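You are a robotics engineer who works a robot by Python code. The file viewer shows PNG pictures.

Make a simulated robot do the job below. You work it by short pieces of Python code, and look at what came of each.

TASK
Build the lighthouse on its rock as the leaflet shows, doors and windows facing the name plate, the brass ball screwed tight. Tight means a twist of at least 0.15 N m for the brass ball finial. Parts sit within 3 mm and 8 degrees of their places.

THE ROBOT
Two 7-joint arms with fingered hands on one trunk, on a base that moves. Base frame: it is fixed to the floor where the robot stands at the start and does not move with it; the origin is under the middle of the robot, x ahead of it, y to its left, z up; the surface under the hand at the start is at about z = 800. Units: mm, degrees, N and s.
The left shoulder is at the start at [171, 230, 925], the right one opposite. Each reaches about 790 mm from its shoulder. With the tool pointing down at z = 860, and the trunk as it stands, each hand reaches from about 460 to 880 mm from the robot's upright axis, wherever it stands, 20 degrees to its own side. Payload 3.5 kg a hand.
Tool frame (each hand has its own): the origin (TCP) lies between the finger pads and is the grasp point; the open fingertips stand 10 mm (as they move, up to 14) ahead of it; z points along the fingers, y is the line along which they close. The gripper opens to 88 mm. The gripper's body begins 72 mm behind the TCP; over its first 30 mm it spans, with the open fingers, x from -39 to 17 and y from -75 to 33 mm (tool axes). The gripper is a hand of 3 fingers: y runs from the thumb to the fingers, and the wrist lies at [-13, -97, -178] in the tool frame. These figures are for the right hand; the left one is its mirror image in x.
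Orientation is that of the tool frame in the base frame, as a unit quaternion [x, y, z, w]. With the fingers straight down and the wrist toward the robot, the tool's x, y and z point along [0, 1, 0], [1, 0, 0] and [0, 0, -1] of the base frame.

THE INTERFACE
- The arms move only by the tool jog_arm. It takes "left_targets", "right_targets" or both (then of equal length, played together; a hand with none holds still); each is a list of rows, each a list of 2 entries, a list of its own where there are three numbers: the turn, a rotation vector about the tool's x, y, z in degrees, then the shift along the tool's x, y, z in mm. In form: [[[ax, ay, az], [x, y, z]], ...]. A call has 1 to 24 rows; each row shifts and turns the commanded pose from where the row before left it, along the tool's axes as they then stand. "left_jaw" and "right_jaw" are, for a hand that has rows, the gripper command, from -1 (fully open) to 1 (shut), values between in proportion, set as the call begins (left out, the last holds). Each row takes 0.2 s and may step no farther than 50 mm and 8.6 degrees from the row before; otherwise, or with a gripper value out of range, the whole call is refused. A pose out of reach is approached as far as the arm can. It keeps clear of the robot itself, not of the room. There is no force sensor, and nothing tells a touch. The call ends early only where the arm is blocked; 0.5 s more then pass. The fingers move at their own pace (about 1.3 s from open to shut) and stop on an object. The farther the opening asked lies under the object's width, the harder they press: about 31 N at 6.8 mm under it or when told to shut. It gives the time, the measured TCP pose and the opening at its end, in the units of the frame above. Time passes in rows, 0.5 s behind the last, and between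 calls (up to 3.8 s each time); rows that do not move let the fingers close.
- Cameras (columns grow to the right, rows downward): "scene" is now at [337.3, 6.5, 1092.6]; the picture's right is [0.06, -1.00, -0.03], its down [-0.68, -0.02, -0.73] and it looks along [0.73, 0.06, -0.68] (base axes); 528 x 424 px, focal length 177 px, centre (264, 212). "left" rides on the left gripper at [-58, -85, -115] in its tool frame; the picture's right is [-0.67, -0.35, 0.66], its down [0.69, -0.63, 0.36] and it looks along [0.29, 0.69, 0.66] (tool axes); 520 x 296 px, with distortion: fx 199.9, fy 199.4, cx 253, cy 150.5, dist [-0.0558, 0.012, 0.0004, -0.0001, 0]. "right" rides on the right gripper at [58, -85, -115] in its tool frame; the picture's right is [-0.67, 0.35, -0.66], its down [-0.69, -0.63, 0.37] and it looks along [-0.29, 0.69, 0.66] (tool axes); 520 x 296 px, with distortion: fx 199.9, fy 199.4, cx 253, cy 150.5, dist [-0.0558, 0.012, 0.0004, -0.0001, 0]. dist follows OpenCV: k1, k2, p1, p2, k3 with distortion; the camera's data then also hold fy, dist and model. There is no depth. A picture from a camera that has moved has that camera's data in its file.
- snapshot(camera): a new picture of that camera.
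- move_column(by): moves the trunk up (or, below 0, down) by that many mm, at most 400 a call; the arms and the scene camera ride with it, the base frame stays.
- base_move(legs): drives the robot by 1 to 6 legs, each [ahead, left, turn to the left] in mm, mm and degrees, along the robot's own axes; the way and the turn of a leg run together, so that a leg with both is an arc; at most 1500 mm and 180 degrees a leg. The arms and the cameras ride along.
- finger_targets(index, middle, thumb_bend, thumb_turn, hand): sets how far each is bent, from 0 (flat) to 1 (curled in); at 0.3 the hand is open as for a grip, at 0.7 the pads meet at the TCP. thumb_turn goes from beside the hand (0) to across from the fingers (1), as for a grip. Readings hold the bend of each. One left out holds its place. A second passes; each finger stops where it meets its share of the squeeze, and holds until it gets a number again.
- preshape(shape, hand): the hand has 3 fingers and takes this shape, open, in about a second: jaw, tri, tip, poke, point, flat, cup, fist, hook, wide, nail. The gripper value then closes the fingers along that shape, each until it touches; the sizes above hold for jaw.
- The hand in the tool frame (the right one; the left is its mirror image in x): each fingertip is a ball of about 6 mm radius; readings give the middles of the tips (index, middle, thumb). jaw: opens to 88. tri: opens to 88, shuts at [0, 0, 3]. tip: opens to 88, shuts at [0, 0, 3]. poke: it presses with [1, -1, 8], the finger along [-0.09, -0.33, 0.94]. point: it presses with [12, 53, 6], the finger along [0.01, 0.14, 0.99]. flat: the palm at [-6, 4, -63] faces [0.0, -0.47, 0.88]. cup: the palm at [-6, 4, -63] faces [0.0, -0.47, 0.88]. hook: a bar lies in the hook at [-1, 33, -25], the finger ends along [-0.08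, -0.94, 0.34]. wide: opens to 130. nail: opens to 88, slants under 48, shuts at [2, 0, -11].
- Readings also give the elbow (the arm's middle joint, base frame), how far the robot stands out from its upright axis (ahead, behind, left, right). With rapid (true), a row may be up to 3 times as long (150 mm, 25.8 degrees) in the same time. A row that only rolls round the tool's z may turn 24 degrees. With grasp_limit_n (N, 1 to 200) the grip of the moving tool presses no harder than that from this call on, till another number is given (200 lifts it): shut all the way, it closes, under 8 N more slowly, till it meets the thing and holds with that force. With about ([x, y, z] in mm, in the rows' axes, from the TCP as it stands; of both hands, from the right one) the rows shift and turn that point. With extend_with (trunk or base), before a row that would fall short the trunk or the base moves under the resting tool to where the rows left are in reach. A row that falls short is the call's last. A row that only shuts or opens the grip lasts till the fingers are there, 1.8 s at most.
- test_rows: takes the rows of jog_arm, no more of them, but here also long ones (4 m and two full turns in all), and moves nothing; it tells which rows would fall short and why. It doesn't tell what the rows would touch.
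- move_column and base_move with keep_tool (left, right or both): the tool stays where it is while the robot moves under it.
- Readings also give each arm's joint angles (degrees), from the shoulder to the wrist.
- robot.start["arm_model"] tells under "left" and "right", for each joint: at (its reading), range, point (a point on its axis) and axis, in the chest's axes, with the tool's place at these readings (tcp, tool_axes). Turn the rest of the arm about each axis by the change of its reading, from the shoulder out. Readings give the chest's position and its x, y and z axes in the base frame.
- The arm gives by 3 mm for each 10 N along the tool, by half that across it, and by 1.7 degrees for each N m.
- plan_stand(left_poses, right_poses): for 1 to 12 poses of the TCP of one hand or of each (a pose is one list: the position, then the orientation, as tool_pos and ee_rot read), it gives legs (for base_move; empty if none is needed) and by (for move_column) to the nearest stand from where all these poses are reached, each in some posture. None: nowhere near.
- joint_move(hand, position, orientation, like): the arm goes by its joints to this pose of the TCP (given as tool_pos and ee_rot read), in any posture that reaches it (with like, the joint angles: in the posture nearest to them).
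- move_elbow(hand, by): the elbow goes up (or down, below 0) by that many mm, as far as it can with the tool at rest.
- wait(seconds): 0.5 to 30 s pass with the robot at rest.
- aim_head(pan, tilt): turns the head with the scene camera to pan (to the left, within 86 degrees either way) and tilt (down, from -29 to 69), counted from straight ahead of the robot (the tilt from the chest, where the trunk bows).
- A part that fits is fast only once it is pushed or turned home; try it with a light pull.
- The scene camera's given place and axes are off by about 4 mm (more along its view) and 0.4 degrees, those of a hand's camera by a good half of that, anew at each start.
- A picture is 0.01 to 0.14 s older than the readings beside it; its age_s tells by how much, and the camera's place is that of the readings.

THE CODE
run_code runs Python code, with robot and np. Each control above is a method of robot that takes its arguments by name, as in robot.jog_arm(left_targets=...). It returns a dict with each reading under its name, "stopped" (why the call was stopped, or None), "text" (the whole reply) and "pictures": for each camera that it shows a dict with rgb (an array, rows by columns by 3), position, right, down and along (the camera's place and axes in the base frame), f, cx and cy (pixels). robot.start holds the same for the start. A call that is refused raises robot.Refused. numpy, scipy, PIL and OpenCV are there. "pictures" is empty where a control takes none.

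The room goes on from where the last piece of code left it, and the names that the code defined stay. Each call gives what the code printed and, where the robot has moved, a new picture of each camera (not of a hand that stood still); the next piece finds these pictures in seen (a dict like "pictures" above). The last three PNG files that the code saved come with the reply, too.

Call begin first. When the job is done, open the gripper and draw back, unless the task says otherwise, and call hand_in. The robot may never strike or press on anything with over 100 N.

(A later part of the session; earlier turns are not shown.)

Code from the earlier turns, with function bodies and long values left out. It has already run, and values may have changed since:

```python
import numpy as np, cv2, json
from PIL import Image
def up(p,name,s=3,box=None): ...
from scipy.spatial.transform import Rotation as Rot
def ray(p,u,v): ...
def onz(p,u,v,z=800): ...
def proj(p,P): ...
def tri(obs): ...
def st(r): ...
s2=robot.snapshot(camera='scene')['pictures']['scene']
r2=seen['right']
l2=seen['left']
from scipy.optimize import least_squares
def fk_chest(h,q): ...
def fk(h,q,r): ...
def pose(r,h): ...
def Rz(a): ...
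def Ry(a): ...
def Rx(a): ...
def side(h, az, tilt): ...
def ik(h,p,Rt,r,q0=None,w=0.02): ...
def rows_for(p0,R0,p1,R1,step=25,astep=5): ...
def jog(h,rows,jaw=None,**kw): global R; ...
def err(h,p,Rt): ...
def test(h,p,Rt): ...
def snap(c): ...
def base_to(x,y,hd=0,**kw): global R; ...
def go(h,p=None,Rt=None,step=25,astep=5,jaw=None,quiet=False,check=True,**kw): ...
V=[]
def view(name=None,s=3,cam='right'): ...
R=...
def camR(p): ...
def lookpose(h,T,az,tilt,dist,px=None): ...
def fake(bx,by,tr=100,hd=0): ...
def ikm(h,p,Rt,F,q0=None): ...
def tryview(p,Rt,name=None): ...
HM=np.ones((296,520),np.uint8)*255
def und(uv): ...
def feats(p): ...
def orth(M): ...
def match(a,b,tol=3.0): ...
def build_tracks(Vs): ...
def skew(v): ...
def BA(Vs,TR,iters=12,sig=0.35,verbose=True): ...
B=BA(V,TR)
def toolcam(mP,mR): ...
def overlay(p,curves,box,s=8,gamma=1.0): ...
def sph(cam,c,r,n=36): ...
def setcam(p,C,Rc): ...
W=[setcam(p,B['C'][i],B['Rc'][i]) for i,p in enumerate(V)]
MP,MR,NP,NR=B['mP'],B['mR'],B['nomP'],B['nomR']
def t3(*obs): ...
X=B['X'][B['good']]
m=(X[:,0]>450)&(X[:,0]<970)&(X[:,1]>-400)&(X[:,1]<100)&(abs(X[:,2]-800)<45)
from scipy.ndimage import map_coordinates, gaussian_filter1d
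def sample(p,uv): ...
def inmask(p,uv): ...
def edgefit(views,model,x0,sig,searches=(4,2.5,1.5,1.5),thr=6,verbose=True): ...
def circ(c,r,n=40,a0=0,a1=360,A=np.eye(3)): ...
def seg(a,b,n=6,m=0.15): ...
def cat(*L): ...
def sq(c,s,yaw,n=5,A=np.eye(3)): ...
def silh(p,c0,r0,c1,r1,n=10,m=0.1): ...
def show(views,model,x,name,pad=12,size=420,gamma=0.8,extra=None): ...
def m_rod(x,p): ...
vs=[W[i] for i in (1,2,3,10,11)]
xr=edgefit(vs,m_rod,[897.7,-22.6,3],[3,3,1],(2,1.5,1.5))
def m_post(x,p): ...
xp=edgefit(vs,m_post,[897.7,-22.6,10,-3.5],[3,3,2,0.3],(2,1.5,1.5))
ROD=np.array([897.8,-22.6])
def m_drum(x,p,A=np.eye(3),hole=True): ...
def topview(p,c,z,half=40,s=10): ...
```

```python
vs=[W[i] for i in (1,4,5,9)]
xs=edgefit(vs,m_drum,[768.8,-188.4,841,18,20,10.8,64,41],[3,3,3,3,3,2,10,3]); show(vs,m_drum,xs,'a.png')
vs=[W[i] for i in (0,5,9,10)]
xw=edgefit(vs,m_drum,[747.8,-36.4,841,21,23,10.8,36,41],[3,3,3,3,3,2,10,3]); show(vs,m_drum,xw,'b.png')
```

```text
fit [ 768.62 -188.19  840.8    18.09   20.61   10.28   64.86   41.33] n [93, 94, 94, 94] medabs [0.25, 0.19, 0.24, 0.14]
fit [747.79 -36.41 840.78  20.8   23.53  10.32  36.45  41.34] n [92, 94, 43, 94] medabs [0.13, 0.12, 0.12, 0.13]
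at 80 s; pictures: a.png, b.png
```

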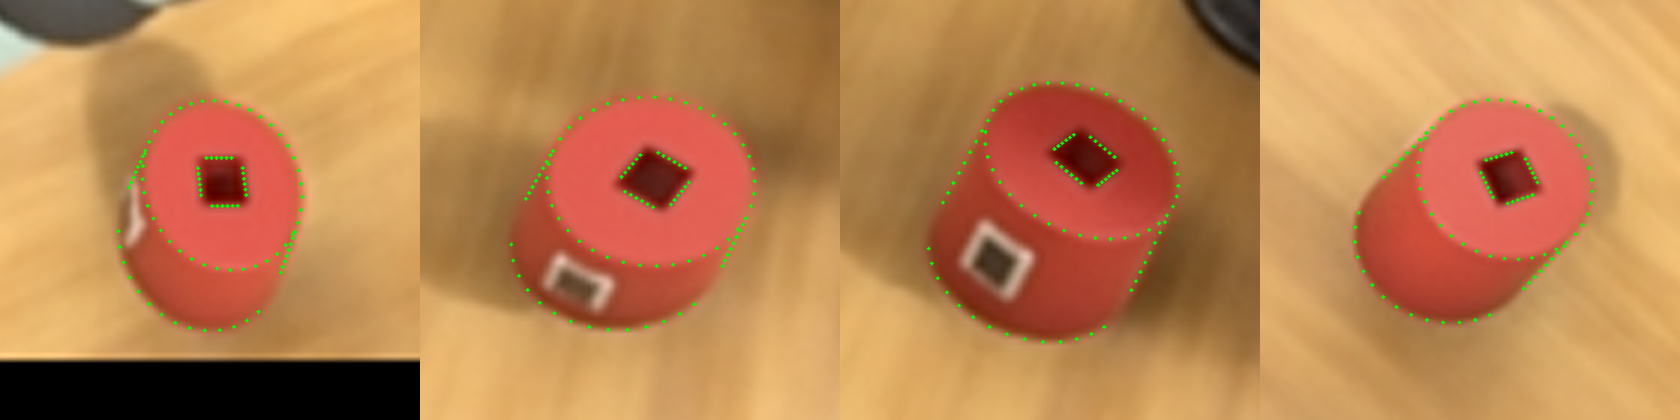

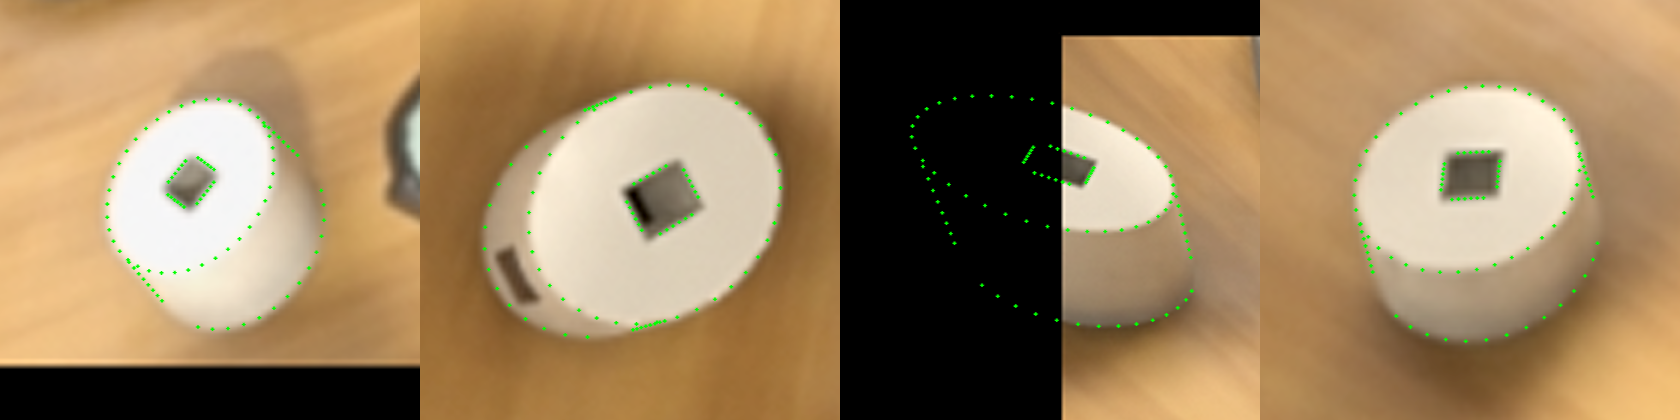

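```python
robot.aim_head(pan=0,tilt=35); pa=snap('scene')
robot.aim_head(pan=0,tilt=69); pb=snap('scene')
Image.fromarray(np.hstack([pa['rgb'],pb['rgb']])).resize((1584,636)).save('a.png')
print(pa['position'],pb['position'])
print(t3((4,975,680),(5,1020,655)), t3((4,1008,770),(5,1052,755)))
```

```text
[ 403.3   61.3 1220.4] [ 358.9   61.3 1187.5]
(array([247.77, -93.59, 796.62]), array([1.45, 1.45])) (array([211.27, -10.74, 789.37]), array([1.83, 1.83]))
at 83 s; pictures: scene, a.png
```

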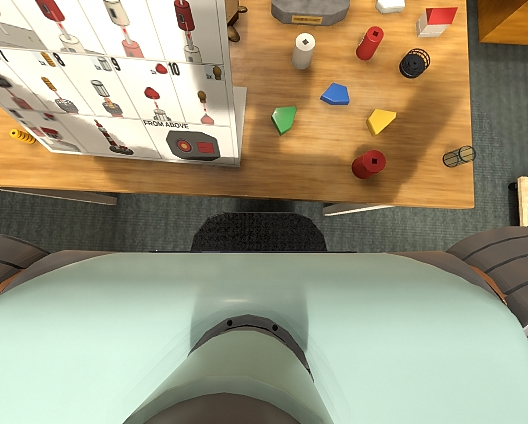

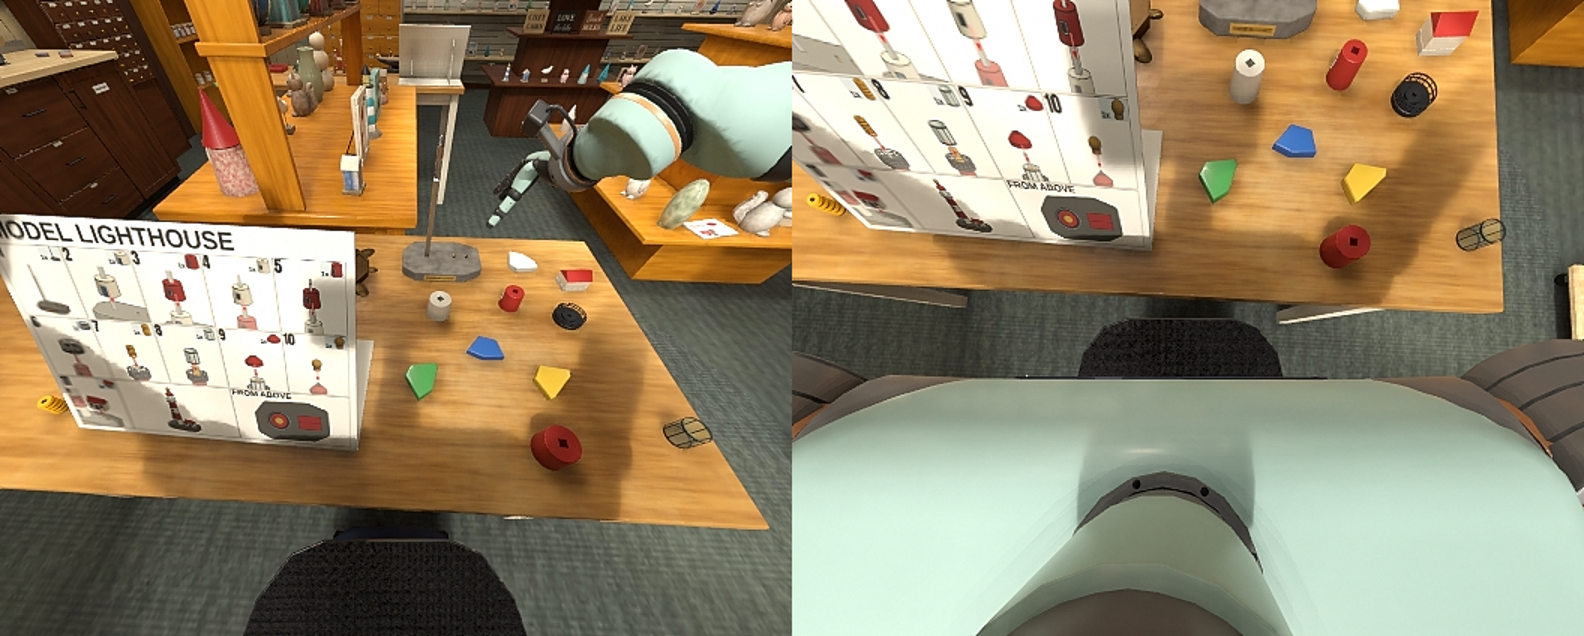

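```python
print('belly',tri([(pa,264,540/1.5),(pb,264,212.5)]))
print('table edge',onz(pa,264,511/1.5),onz(pb,264,199.5))
print('base front',onz(pa,264,528/1.5,200),onz(pa,264,528/1.5,300))
```

```text
belly (array([389.24,  61.18, 757.47]), array([0.04, 0.04]))
table edge [419.06  61.18 800.  ] [415.01  61.25 800.  ]
base front [400.08  60.97 200.  ] [400.39  61.   300.  ]
at 83 s; pictures: none, as the robot has not moved
```

```python
robot.aim_head(pan=-10,tilt=25)
for by in (0,60,150):
    F=fake(165,by)
    for az in (0,20,40,60,75):
        s=''
        for z in (848,1000,1110):
            q,e,m=ikm('right',np.r_[ROD,z],side('right',az,45),F); el=fk('right',q,F)[2][3]
            s+=(' m%3d el%s'%(m,el.round().astype(int)) if e<1 else '   . e=%.0f'%e)
        print(by,az,s)
print('door drum',tri([(s2,130+(740+.5)/5-.5,130+(361+.5)/5-.5),(l2,394,74),(r2,181.5,131)]))
```

```text
0 0  m 23 el[ 563 -115 1047] m 23 el[ 554 -122 1130]   . e=4
0 20  m 21 el[ 578 -179 1093] m 23 el[ 563 -201 1162] m 24 el[ 546 -189 1195]
0 40  m 17 el[ 579 -228 1113] m 22 el[ 564 -265 1157] m 24 el[ 554 -256 1182]
0 60  m 11 el[ 578 -299 1069] m 23 el[ 568 -316 1106] m 29 el[ 563 -296 1144]
0 75  m 23 el[ 568 -330  997] m 35 el[ 570 -329 1071] m 43 el[ 566 -305 1127]
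60 0  m 22 el[ 579 -115 1079] m 23 el[ 562 -127 1158] m 24 el[ 543 -107 1192]
60 20  m 20 el[ 579 -165 1113] m 22 el[ 558 -194 1174] m 23 el[ 543 -188 1204]
60 40  m 13 el[ 573 -214 1124] m 21 el[ 553 -256 1158] m 23 el[ 546 -248 1179]
60 60  m 10 el[ 562 -294 1048] m 24 el[ 554 -302 1092] m 32 el[ 551 -282 1138]
60 75  m 29 el[ 549 -311  991] m 41 el[ 553 -310 1067] m 47 el[ 554 -286 1121]
150 0  m 21 el[ 580  -97 1106] m 22 el[ 556 -115 1177] m 23 el[ 538 -104 1212]
150 20  m 16 el[ 569 -143 1128] m 21 el[ 540 -176 1179] m 23 el[ 528 -172 1204]
150 40  m  6 el[ 553 -207 1109] m 20 el[ 527 -234 1143] m 24 el[ 526 -224 1161]
150 60  m 16 el[ 525 -266 1020] m 30 el[ 523 -266 1077] m 38 el[ 526 -245 1128]
150 75  m 46 el[ 520 -268  994] m 46 el[ 524 -267 1060] m 36 el[ 532 -242 1112]
door drum (array([836.35, 610.6 , 855.65]), array([10.34,  5.34, 10.87]))
at 84 s; pictures: scene
```

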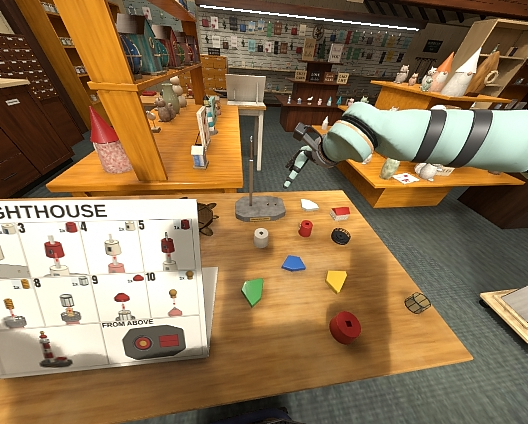

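```python
def bpos(): return np.array(R['robot x, y, heading'][:2]+[0.])
go('right',bpos()+[560,-200,1050],side('right',30,50))
go('right',bpos()+[540,-200,1180],side('right',20,50))
base_to(110,60); base_to(110,950); base_to(170,950)
R=robot.wait(seconds=1)
st(R)
robot.aim_head(pan=-30,tilt=30)
```

```text
right at [ 729.5 -136.9 1048.7] err [-1.2 -0.9 -1.3] [0.42, -0.21, -0.14] w 87.7 elb [440.3, -364.0, 1222.9] J [146, 79, -108, 127, -141, 97, -56]
right at [ 712.7 -134.3 1180.7] err [2.  1.7 0.7] [-0.19, 0.41, 0.19] w 87.7 elb [423.0, -335.6, 1264.3] J [159, 73, -101, 110, -136, 120, -78]
base [111.2, 55.8, -0.3] stopped None dt 1.6
base [104.8, 964.4, 0.2] stopped None dt 4.9
base [167.5, 948.7, 0.1] stopped None dt 1.6
t 97.4 stopped None
left [627.6, 1228.4, 1230.3] [0.706, 0.708, -0.001, 0.002] w 87.6 J [149.4, 88.0, -76.0, 96.4, 149.3, -129.4, 89.6] elb [388.5, 1407.0, 1219.3]
right [709.7, 752.9, 1180.5] [0.927, 0.165, 0.333, -0.06] w 87.7 J [158.9, 72.6, -101.0, 110.1, -135.8, 119.9, -77.7] elb [423.4, 551.0, 1262.8]
base [167.2, 948.7, 0.1] trunk [-122.0, 333.0] chest [227.7, 948.1, 1035.4]
at 99 s; pictures: scene, right, left
```

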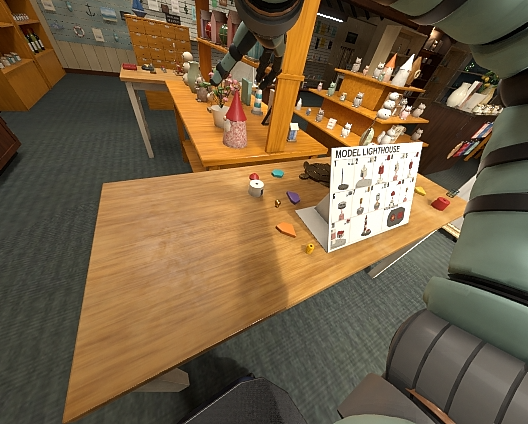

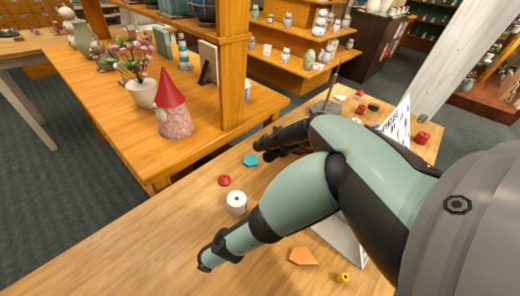

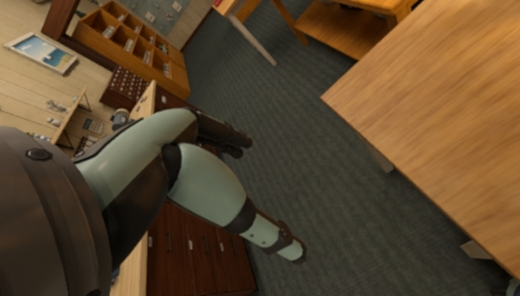

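```python
LQ=np.array([[664,528,1068],[633,98,1068],[474,105,815],[502,545,815.]])
uu,vv=np.meshgrid(np.linspace(0,1,45),np.linspace(0,1,31)); uu=uu.ravel()[:,None];vv=vv.ravel()[:,None]
LP=(1-vv)*((1-uu)*LQ[0]+uu*LQ[1])+vv*((1-uu)*LQ[3]+uu*LQ[2])
RP=np.c_[np.tile(ROD,(50,1)),np.linspace(825,1070,50)]
from scipy.spatial import cKDTree
LT=cKDTree(LP); RT=cKDTree(RP)
def body(h,q,r):
    p,Rm,pts=fk(h,q,r); sx=1 if h=='right' else -1
    T=lambda v:p+Rm@(np.array(v,float)*[sx,1,1])
    S=[(pts[1],pts[3],62),(pts[3],pts[5],52),(pts[5],T([-12,-55,-120]),52),(T([-12,-55,-120]),T([-10,-20,-90]),35),(T([58,-85,-115]),T([55,-100,-140]),28)]
    return [(np.linspace(a,b,12),rad) for a,b,rad in S]
def clr(h,q=None,r=None):
    r=R if r is None else r; q=r[h+'_joint angles'] if q is None else q
    b=body(h,q,r)
    return np.array([min(LT.query(P)[0].min()-rad for P,rad in b),min(RT.query(P)[0].min()-rad for P,rad in b),min(P[:,2].min()-rad-800 for P,rad in b)]).round()
def predict(h,p,Rt,n=5):
    p0,R0=pose(R,h); q=np.array(R[h+'_joint angles'],float); rv=Rot.from_matrix(R0.T@Rt).as_rotvec(); c=[]
    for t in np.linspace(0,1,n+1)[1:]:
        q,e=ik(h,p0+t*(np.array(p)-p0),R0@Rot.from_rotvec(t*rv).as_matrix(),R,q); c.append(clr(h,q))
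    return np.min(c,0)
def go(h,p=None,Rt=None,step=25,astep=5,jaw=None,quiet=False,check=True,minclr=(35,5,15),**kw):
    p0,R0=pose(R,h)
    p=p0 if p is None else np.array(p,float); Rt=R0 if Rt is None else Rt
    if check:
        t=test(h,p,Rt)
        if 'would fall short' in t: raise Exception(t)
        c=predict(h,p,Rt)
        if np.any(c<minclr): raise Exception('clearance %s'%c)
    jog(h,rows_for(p0,R0,p,Rt,step,astep),jaw,**kw)
    e=err(h,p,Rt)
    if not quiet: print(h,'at',pose(R,h)[0],'err',e[0],np.round(e[1],1).tolist(),'w',R[h+'_gripper_width'],'clr',clr(h),'J',np.round(R[h+'_joint angles']).astype(int).tolist())
    if R['stopped']: raise Exception('stopped '+str(R['stopped']))
def view(name=None,s=3):
    p=dict(snap('right')); p['tool']=pose(R,'right'); V.append(p)
    Rt=Rot.from_matrix([p['tool'][1],orth(camR(p))@NR.T]).mean().as_matrix(); t=(p['tool'][0]+p['position']-Rt@NP)/2
    q=setcam(p,t+Rt@MP,Rt@MR); q['mask']=HM; q['tp'],q['tR']=t,Rt; q['tips']=np.array(R['right_fingertips']); W.append(q)
    if name: up(p,name,s)
    print('view',len(V)-1); return q
print(clr('right'),clr('left'))
view()
go('right',[800,720,1020],side('right',0,50)); view('a.png')
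go('right',[820,690,930],side('right',0,50)); view('b.png')
```

```text
[250. 710. 196.] [ 648. 1248.  194.]
view 12
right at [ 801.2  719.3 1021.6] err [ 1.2 -0.7  1.6] [-0.0, 0.0, 0.1] w 87.7 clr [157. 677. 190.] J [137, 61, -108, 103, -147, 117, -51]
view 13
right at [820.8 690.2 930.9] err [0.8 0.2 0.9] [0.0, 0.0, 0.3] w 87.7 clr [105. 649. 161.] J [126, 61, -112, 103, -151, 106, -40]
view 14
at 102 s; pictures: scene, right, a.png, b.png
```

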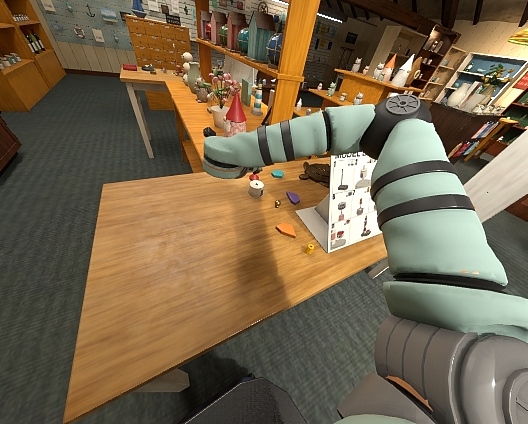

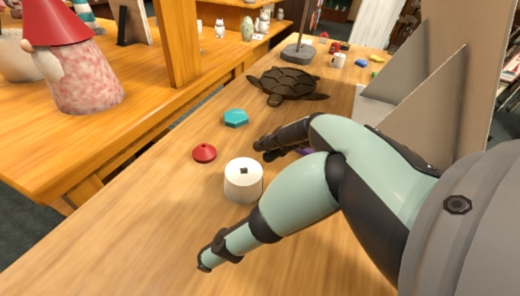

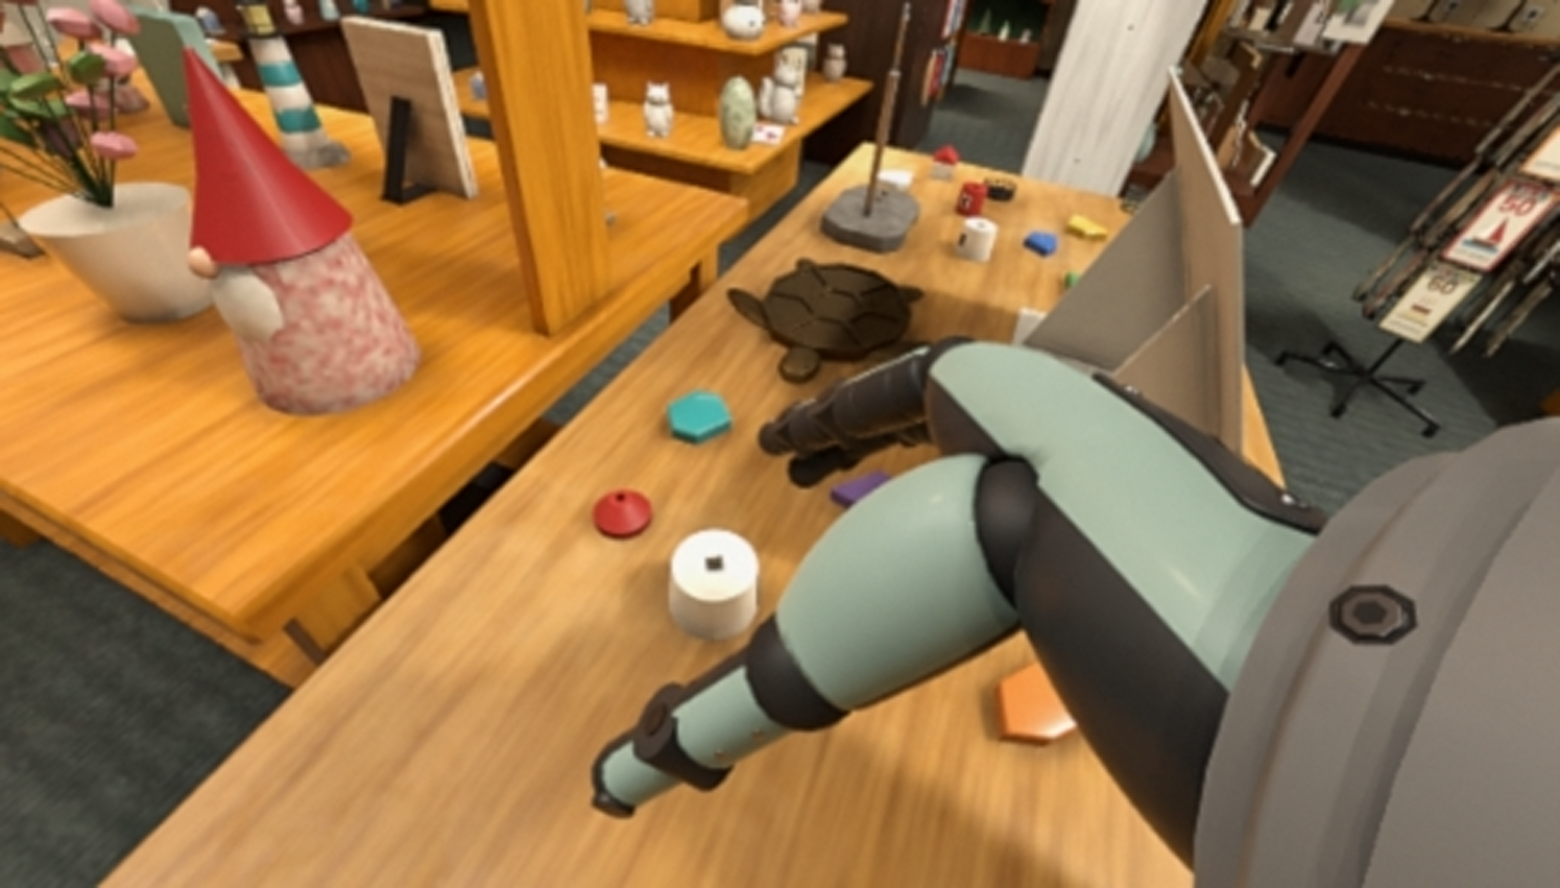

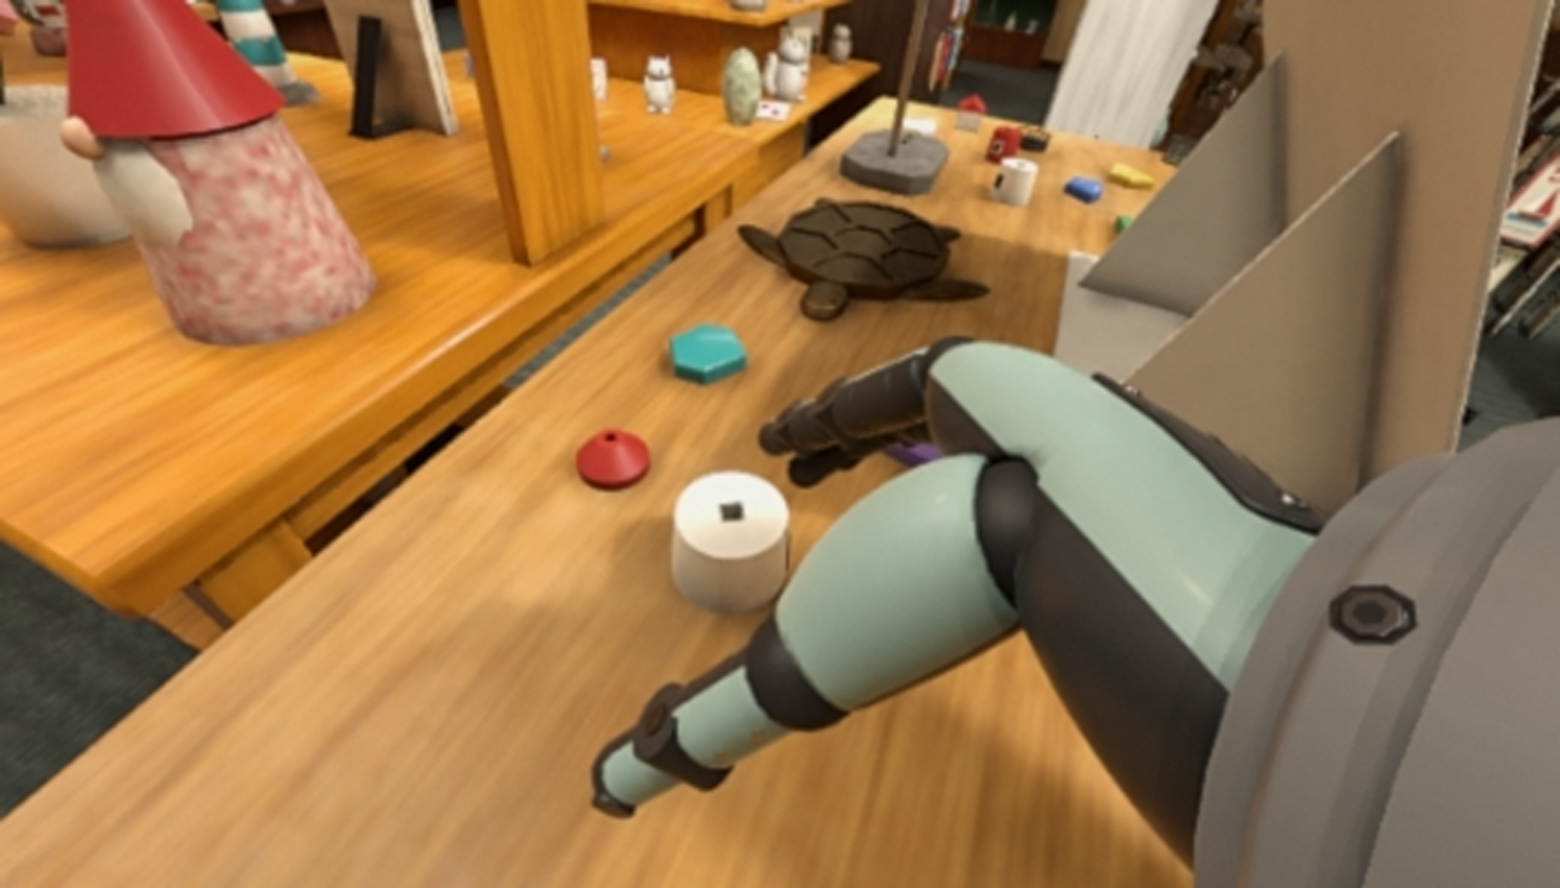

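```python
print('rod tip',(proj(W[13],np.r_[ROD,1069])+0.5)*3-0.5,(proj(W[13],np.r_[ROD,825])+0.5)*3-0.5)
print('drum',t3((13,714,563),(14,731,511)),'roof',t3((13,621,495),(14,610,437)))
print('leaflet',t3((12,410*3,92*3),(13,1176,68)))
def tv(p,Rt,name=None):
    try:
        go('right',p,Rt); view(name)
    except Exception as e: print('skip',str(e)[:300])
tv([770,680,930],side('right',0,80),'a.png')
tv([720,640,910],side('right',35,80),'b.png')
tv([830,610,925],side('right',35,75),'c.png')
```

```text
rod tip [[907.7    4.58]] [[867.14 216.04]]
drum (array([854.41, 598.89, 838.91]), array([0.15, 0.15])) roof (array([950.73, 550.24, 807.99]), array([0.36, 0.36]))
leaflet (array([ 632.26,   95.1 , 1065.97]), array([2.62, 2.62]))
right at [767.6 678.1 928.7] err [-2.4 -1.9 -1.3] [-0.1, -0.2, -0.4] w 87.7 clr [119. 664. 183.] J [132, 60, -114, 94, -129, 115, -71]
view 15
right at [719.9 643.1 910.4] err [-0.1  3.1  0.4] [0.3, 0.2, -0.0] w 87.7 clr [ 86. 630. 164.] J [132, 83, -116, 120, -139, 93, -84]
view 16
right at [831.2 608.1 923.8] err [ 1.2 -1.9 -1.2] [-0.3, 0.1, 0.1] w 87.7 clr [ 42. 602. 176.] J [124, 76, -110, 94, -131, 79, -93]
view 17
at 107 s; pictures: scene, right, a.png, b.png, c.png
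```

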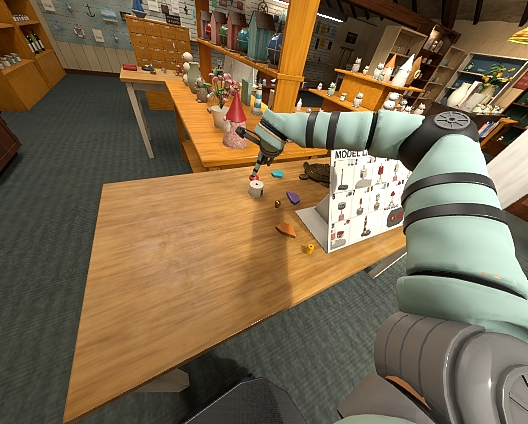

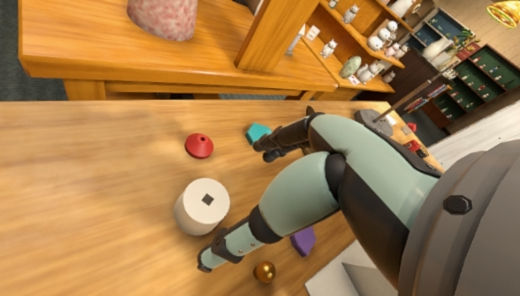

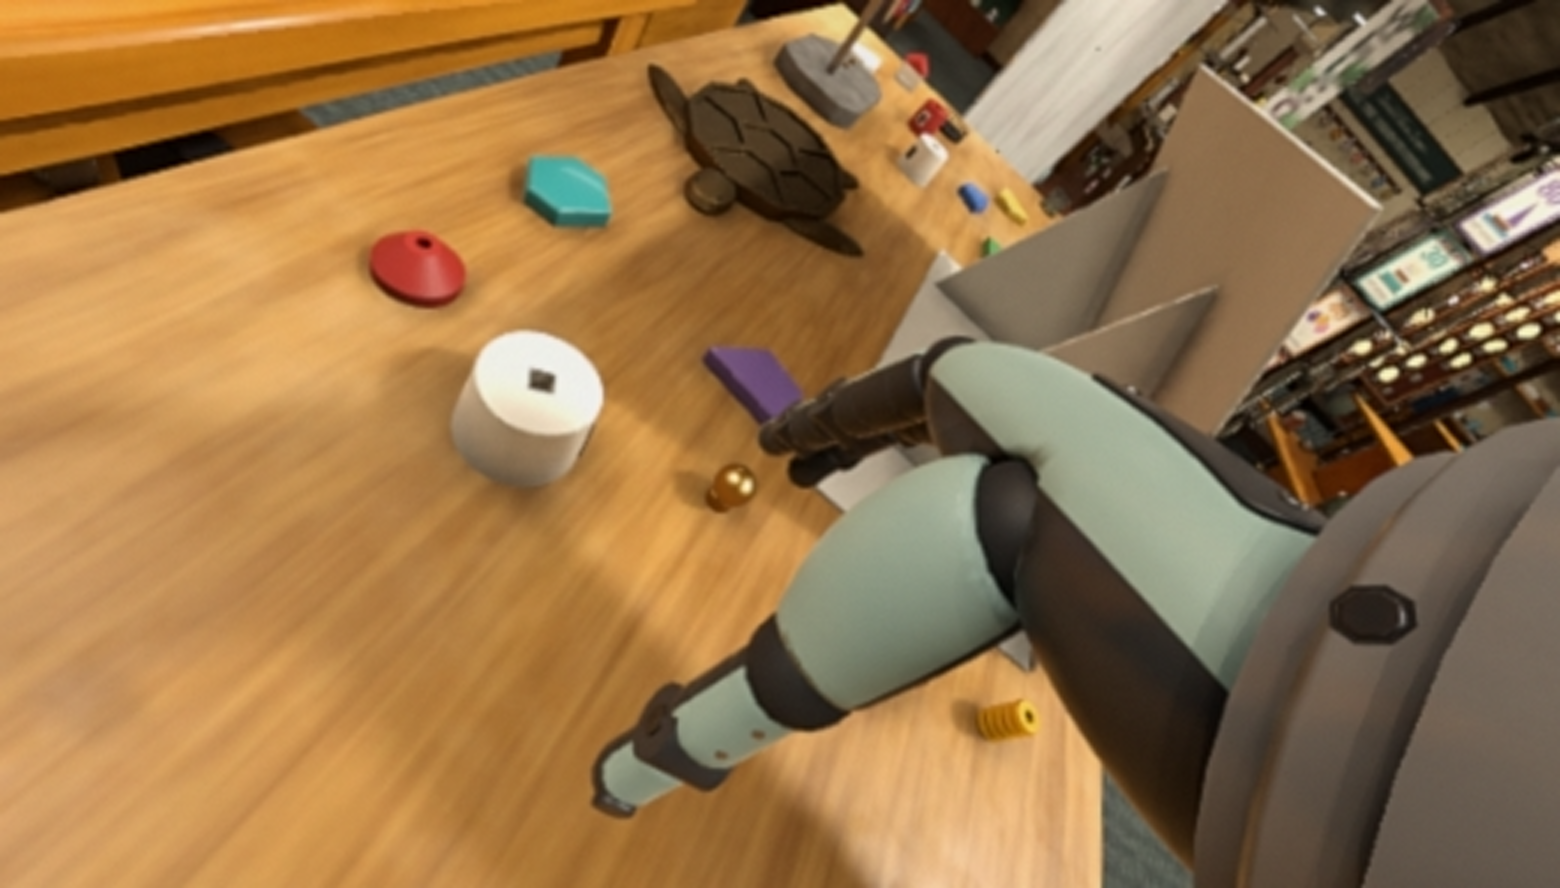

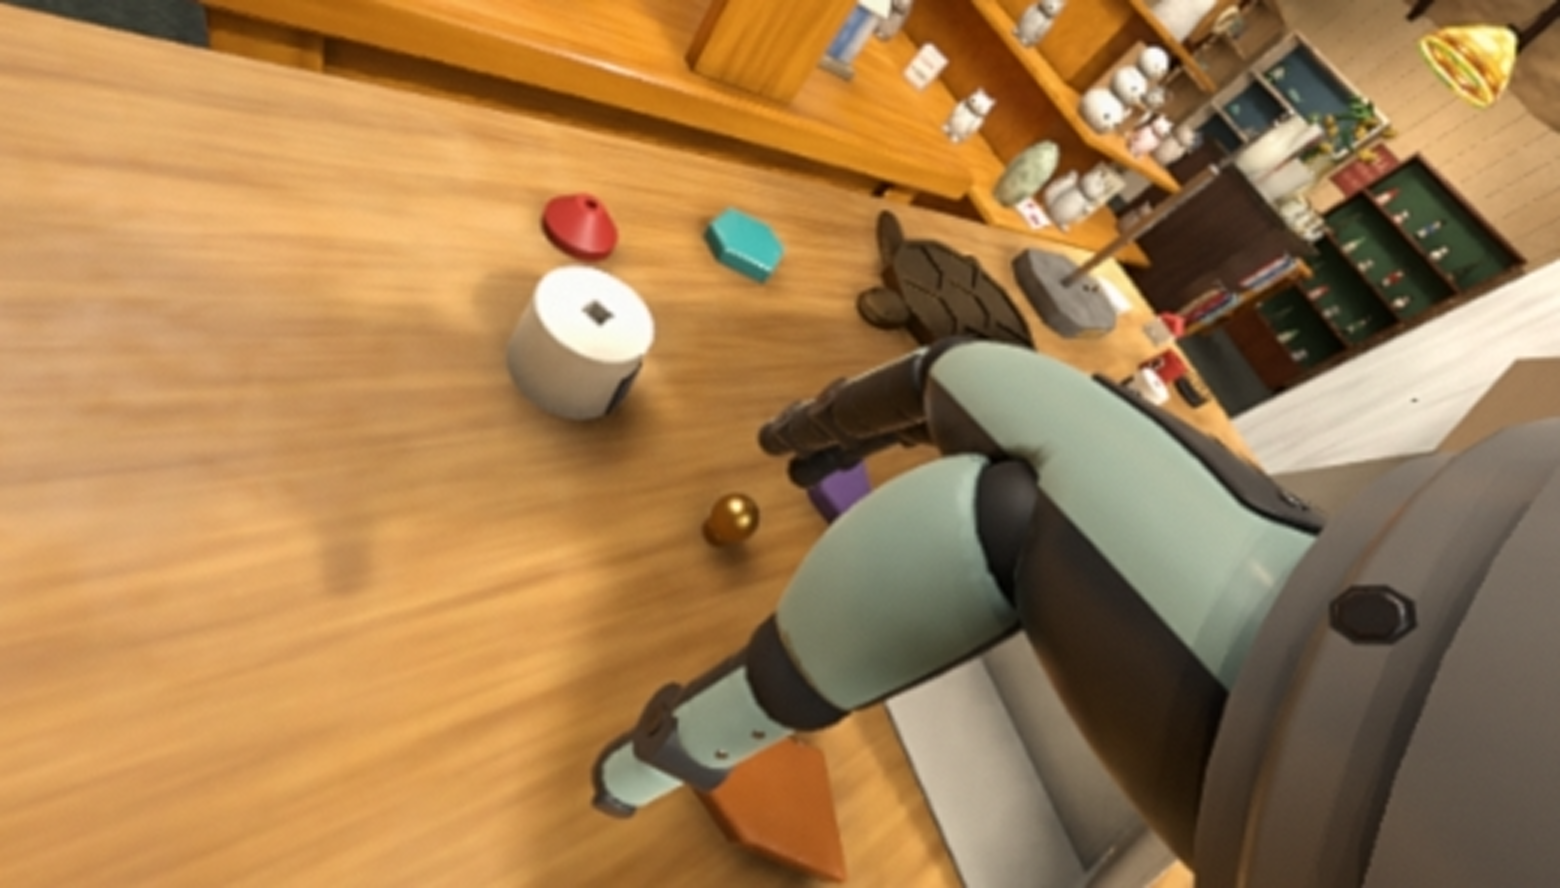

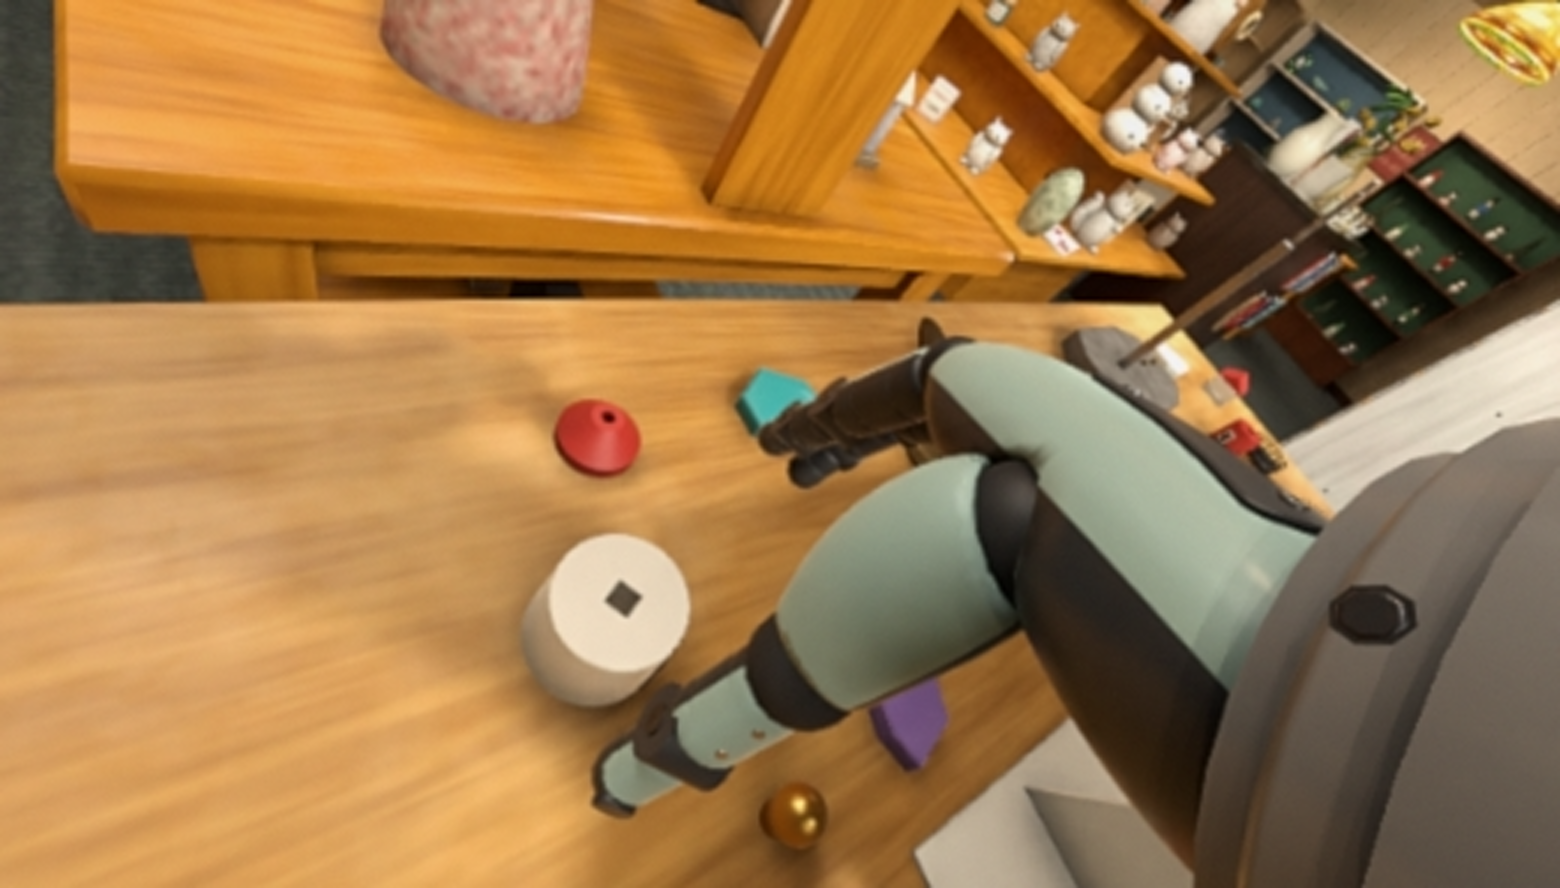

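```python
TR=build_tracks(V); B=BA(V,TR)
for i in range(len(V)): W[i]=setcam(W[i],B['C'][i],B['Rc'][i])
MP,MR,NP,NR=B['mP'],B['mR'],B['nomP'],B['nomR']
vs=[W[i] for i in (1,2,3,10,11)]
xr=edgefit(vs,m_rod,[897.7,-22.6,3],[3,3,1],(2,1.5,1.5))
print('drum',t3((14,731,511),(15,541,380),(16,597,312),(17,623,597)))
print('roof',t3((14,610,437),(15,424,242),(16,591,203),(17,608,416)))
print('ball',t3((15,734,485),(16,735,517),(17,797,816)))
print('lamp',t3((15,1029,716),(12,344*3+1,277*3+1)), onz(W[15],1029/3,716/3,830))
Image.fromarray(np.hstack([topview(W[17],[854.4,598.9],841,40,7),topview(W[16],[854.4,598.9],841,40,7)])).save('a.png')
```

```text
median px 0.169044848123945 nom [  57.89  -85.8  -113.48] mount [  57.27  -81.23 -112.46] +- [0.28 0.32 0.47] rot [-0.18  0.12  0.05]
res tool [0.6  0.73 0.48] res cam [0.59 0.48 0.44] avg [0.43 0.38 0.27] rot [0.05 0.06 0.04]
fit [897.54 -22.94   2.89] n [40, 40, 39, 38, 40] medabs [0.13, 0.24, 0.25, 0.13, 0.25]
drum (array([853.2 , 600.98, 841.75]), array([0.32, 0.11, 0.19, 0.15]))
roof (array([940.79, 563.7 , 823.47]), array([0.06, 0.16, 0.02, 0.22]))
ball (array([753.83, 563.06, 818.59]), array([0.44, 0.32, 0.42]))
lamp (array([549.64, 580.27, 831.37]), array([1.2, 1.2])) [547.05 577.85 830.  ]
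at 107 s; pictures: a.png
```

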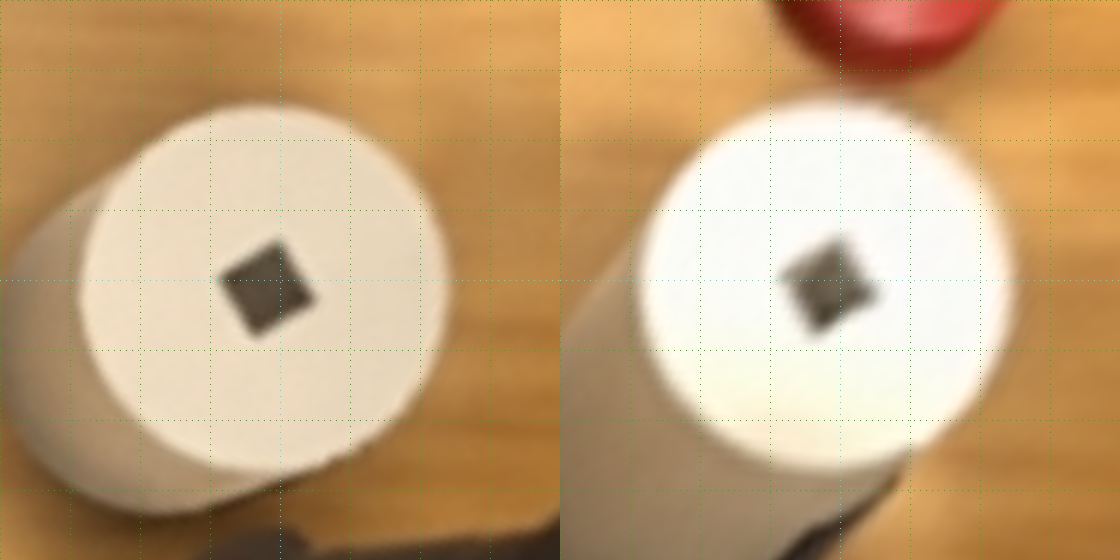

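```python
ROD=xr[:2].copy()
vs=[W[i] for i in (14,15,16,17)]
xd=edgefit(vs,m_drum,[853.2,601,841.5,26.3,29,10.4,213,41.3],[3,3,3,3,3,2,10,3]); show(vs,m_drum,xd,'a.png',extra=np.array([xd[:3]+Rz(xd[6])@[28,0,-z] for z in range(10,42,3)]))
def m_roof(x,p):
    cx,cy,zt,rt,rb,zr,zb,rh=x
    v=p['position']-[cx,cy,0]; az=np.degrees(np.arctan2(v[1],v[0]))
    return cat(circ([cx,cy,zt],rh,12),circ([cx,cy,zb],rb,20,az-75,az+75),circ([cx,cy,zr],rb,5,az+95,az+115),circ([cx,cy,zr],rb,5,az-115,az-95))
xro=edgefit(vs,m_roof,[940.8,563.7,823.5,7,22,804,800,3.3],[3,3,3,.1,4,3,0.3,1],(3,2,1.5)); show(vs,m_roof,xro,'b.png',pad=6,gamma=0.6)
def sph3(p,c,r,n=30,a0=0,a1=360):
    d=np.array(c)-p['position']; L=np.linalg.norm(d); d=d/L
    u=np.array([0,0,1.])-d*d[2];u/=np.linalg.norm(u);v=np.cross(d,u)
    return circ(np.array(c)-d*r*r/L,r*np.sqrt(1-r*r/L/L),n,a0,a1,A=np.array([u,v,d]).T)
def m_ball(x,p):
    v=p['position']-x[:3]; az=np.degrees(np.arctan2(v[1],v[0]))
    return cat(sph3(p,x[:3],x[3],30,-120,120),circ([x[0],x[1],800],x[4],10,az-70,az+70))
vs=[W[i] for i in (15,16,17)]
xb=edgefit(vs,m_ball,[753.8,563,818.6,10.5,8],[3,3,3,3,3],(3,2,1.5)); show(vs,m_ball,xb,'c.png',pad=6,gamma=0.6)
```

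```text
fit [852.81 601.34 841.92  26.11  28.91  10.07 210.84  40.99] n [65, 94, 94, 93] medabs [0.13, 0.12, 0.13, 0.12]
fit [941.29 563.22 822.39   7.    20.66 808.08 800.59   2.99] n [42, 42, 39, 42] medabs [0.11, 0.06, 0.09, 0.11]
fit [753.9  562.45 818.22  11.17   7.63] n [36, 40, 39] medabs [0.1, 0.08, 0.09]
at 107 s; pictures: a.png, b.png, c.png
```

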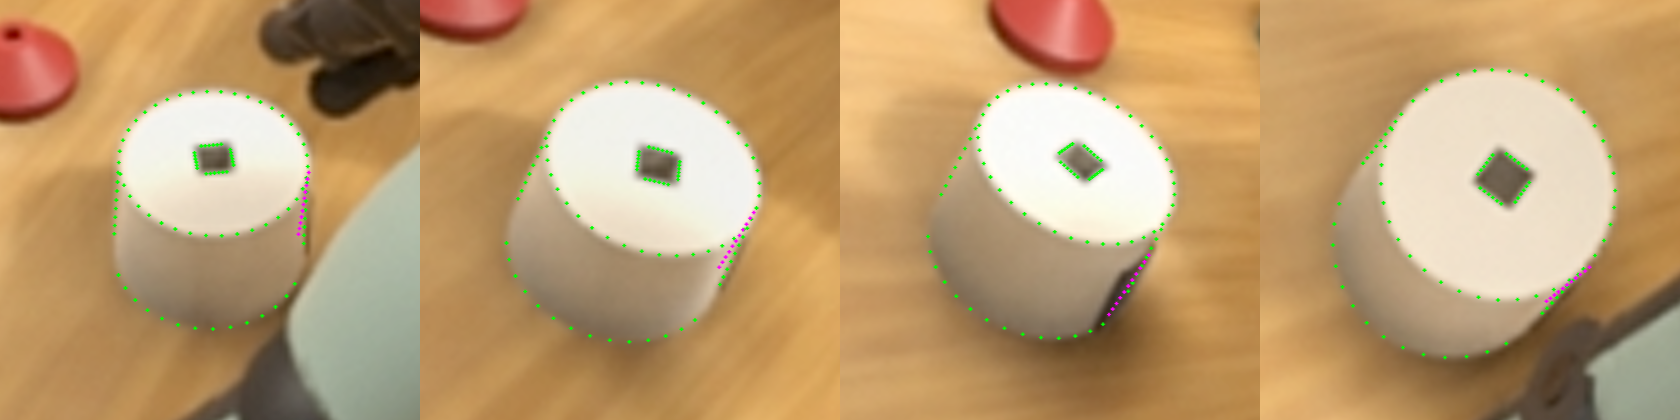

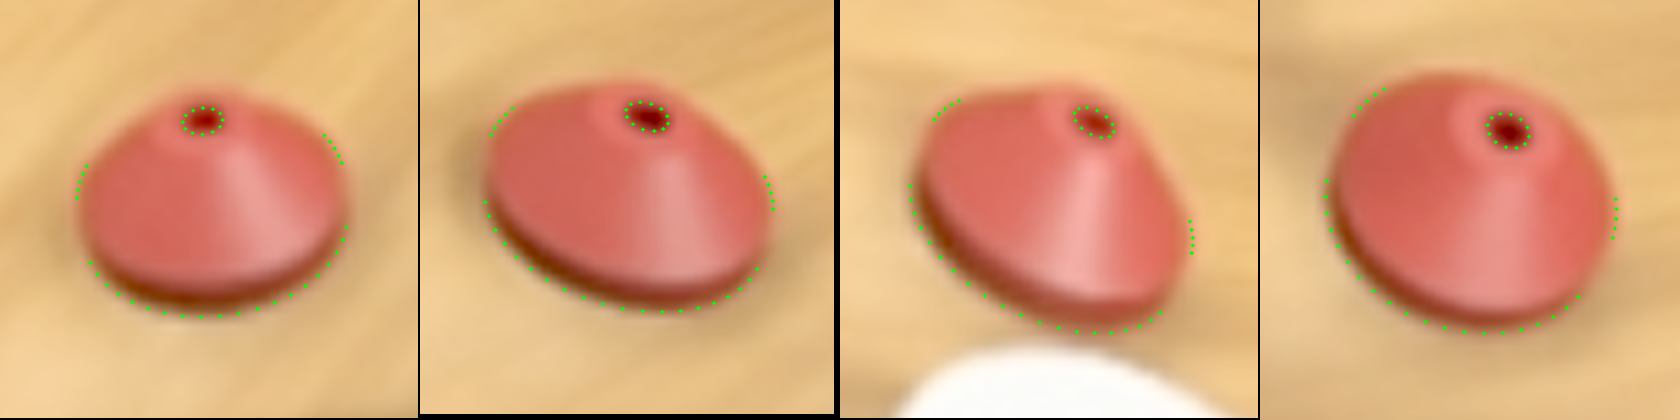

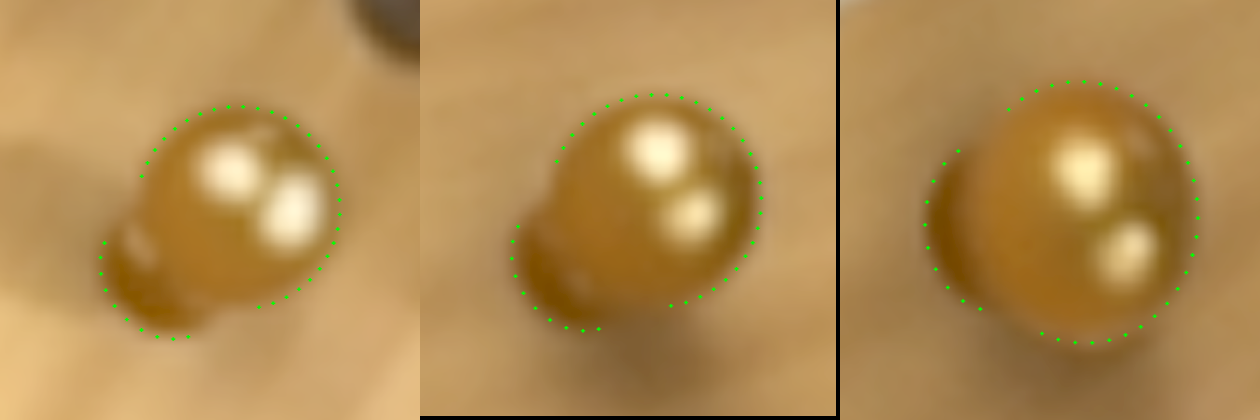

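```python
def make_map():
    global MX,MD,MI
    keep=[k for k,(t,_) in enumerate(TR) if B['good'][k] and len(t)>=3]
    MX=B['X'][keep]; MD=np.array([V[a]['des'][i] for k in keep for a,i in TR[k][0]]); MI=np.array([j for j,k in enumerate(keep) for _ in TR[k][0]])
make_map(); print(len(MX))
def localize(i,verbose=False):
    p=feats(V[i]); q=W[i]
    dep=(MX-q['position'])@q['along']; uv=proj(q,MX); vis=(dep>60)&(np.linalg.norm(MX-q['position'],axis=1)<2.2*dep)
    sel=np.where(vis[MI])[0]; D=np.sqrt(np.maximum(0,2-2*MD[sel]@p['des'].T))
    far=np.linalg.norm(uv[MI[sel]][:,None]-p['kp'][None],axis=2)>3.0; D[far]=9
    j=D.argmin(1); d=D.min(1); best={}
    for a,b,c in zip(MI[sel],j,d):
        if c<0.45 and (a not in best or c<best[a][1]): best[a]=(b,c)
    ia=np.array(list(best),int); ib=np.array([best[a][0] for a in ia],int)
    if len(ia)<8: return q
    C0=q['position'].copy(); R0=orth(camR(q))
    def f(x):
        Y=(MX[ia]-C0-x[:3])@(R0@Rot.from_rotvec(x[3:]).as_matrix()); r=(Y[:,:2]/Y[:,2:]-p['xn'][ib])*200/0.45
        n=np.linalg.norm(r,axis=1,keepdims=True)+1e-9; r=r*np.sqrt(1.5**2*np.log1p((n/1.5)**2))/n
        return np.r_[r.ravel(),x[:3]/0.45,x[3:]/np.radians(0.06)]
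    s=least_squares(f,np.zeros(6),x_scale=[1,1,1,.003,.003,.003]); x=s.x
    q2=setcam(q,C0+x[:3],R0@Rot.from_rotvec(x[3:]).as_matrix())
    q2['tR']=camR(q2)@MR.T; q2['tp']=q2['position']-q2['tR']@MP; W[i]=q2
    if verbose: print('loc n',len(ia),'near',int((dep[ia]<450).sum()),'d',x[:3],np.degrees(x[3:]),'sd',np.sqrt(np.diag(np.linalg.inv(s.jac.T@s.jac)))[:3])
    return q2
def look(name=None,s=3,verbose=False):
    import io,contextlib
    with contextlib.redirect_stdout(io.StringIO()): view(name,s)
    q=localize(len(V)-1,verbose); q['i']=len(V)-1; return q
def rel(d,rv=(0,0,0),step=25,astep=5,Rt=None,h='right',**kw):
    # world shift d and world rotation vector rv (deg)
    R0=pose(R,h)[1] if Rt is None else Rt
    return jog(h,rows_for(np.zeros(3),R0,np.array(d,float),Rot.from_rotvec(rv,degrees=True).as_matrix()@R0,step,astep),**kw)
def fine(p,Rt,tol=0.4,atol=0.2,n=4,verbose=True):
    for k in range(n+1):
        q=look(); d=np.array(p)-q['tp']; rv=Rot.from_matrix(Rt@q['tR'].T).as_rotvec(degrees=True)
        if verbose: print(' fine',q['i'],-d,-rv)
        if (np.linalg.norm(d)<tol and np.linalg.norm(rv)<atol) or k==n: break
        rel(d,rv,Rt=q['tR'])
    return q
G=side('right',-10,45); DD=np.r_[xd[:2],822]-Rz(-10)@[0.7,0,0]
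go('right',[830,660,930],side('right',0,60))
print(predict('right',DD,G),test('right',DD,G))
go('right',DD+[0,0,70],G)
q=look(verbose=True); q=fine(DD+[0,0,70],G)
```

```text
712
right at [828.8 660.4 932.3] err [-1.2  0.4  2.3] [0.2, -0.1, -0.2] w 87.7 clr [ 94. 646. 171.] J [126, 62, -111, 95, -142, 104, -54]
[ 37. 623.  44.] every row is in reach
right fingertips at the last pose, as now bent (base frame): [[850.0, 553.0, 823.0], [841.0, 553.0, 813.0], [863.0, 651.0, 821.0]]
right at [853.2 602.2 891.7] err [ 1.08  0.74 -0.3 ] [-0.3, -0.2, 0.5] w 87.7 clr [ 54. 627. 116.] J [118, 63, -113, 93, -156, 101, -33]
loc n 86 near 31 d [0.1  0.07 0.06] [-0.04  0.01  0.03] sd [0.25 0.2  0.24]
 fine 19 [0.8  0.81 0.29] [-0.13 -0.21  0.41]
 fine 20 [ 0.44 -0.43 -0.69] [ 0.13  0.27 -0.17]
 fine 21 [ 0.12 -0.63 -0.29] [-0.07 -0.05 -0.12]
 fine 22 [-0.64  0.55  0.07] [-0.13 -0.1  -0.16]
 fine 23 [ 0.31 -0.06 -0.64] [ 0.3  -0.31  0.4 ]
at 112 s; pictures: scene, right
```

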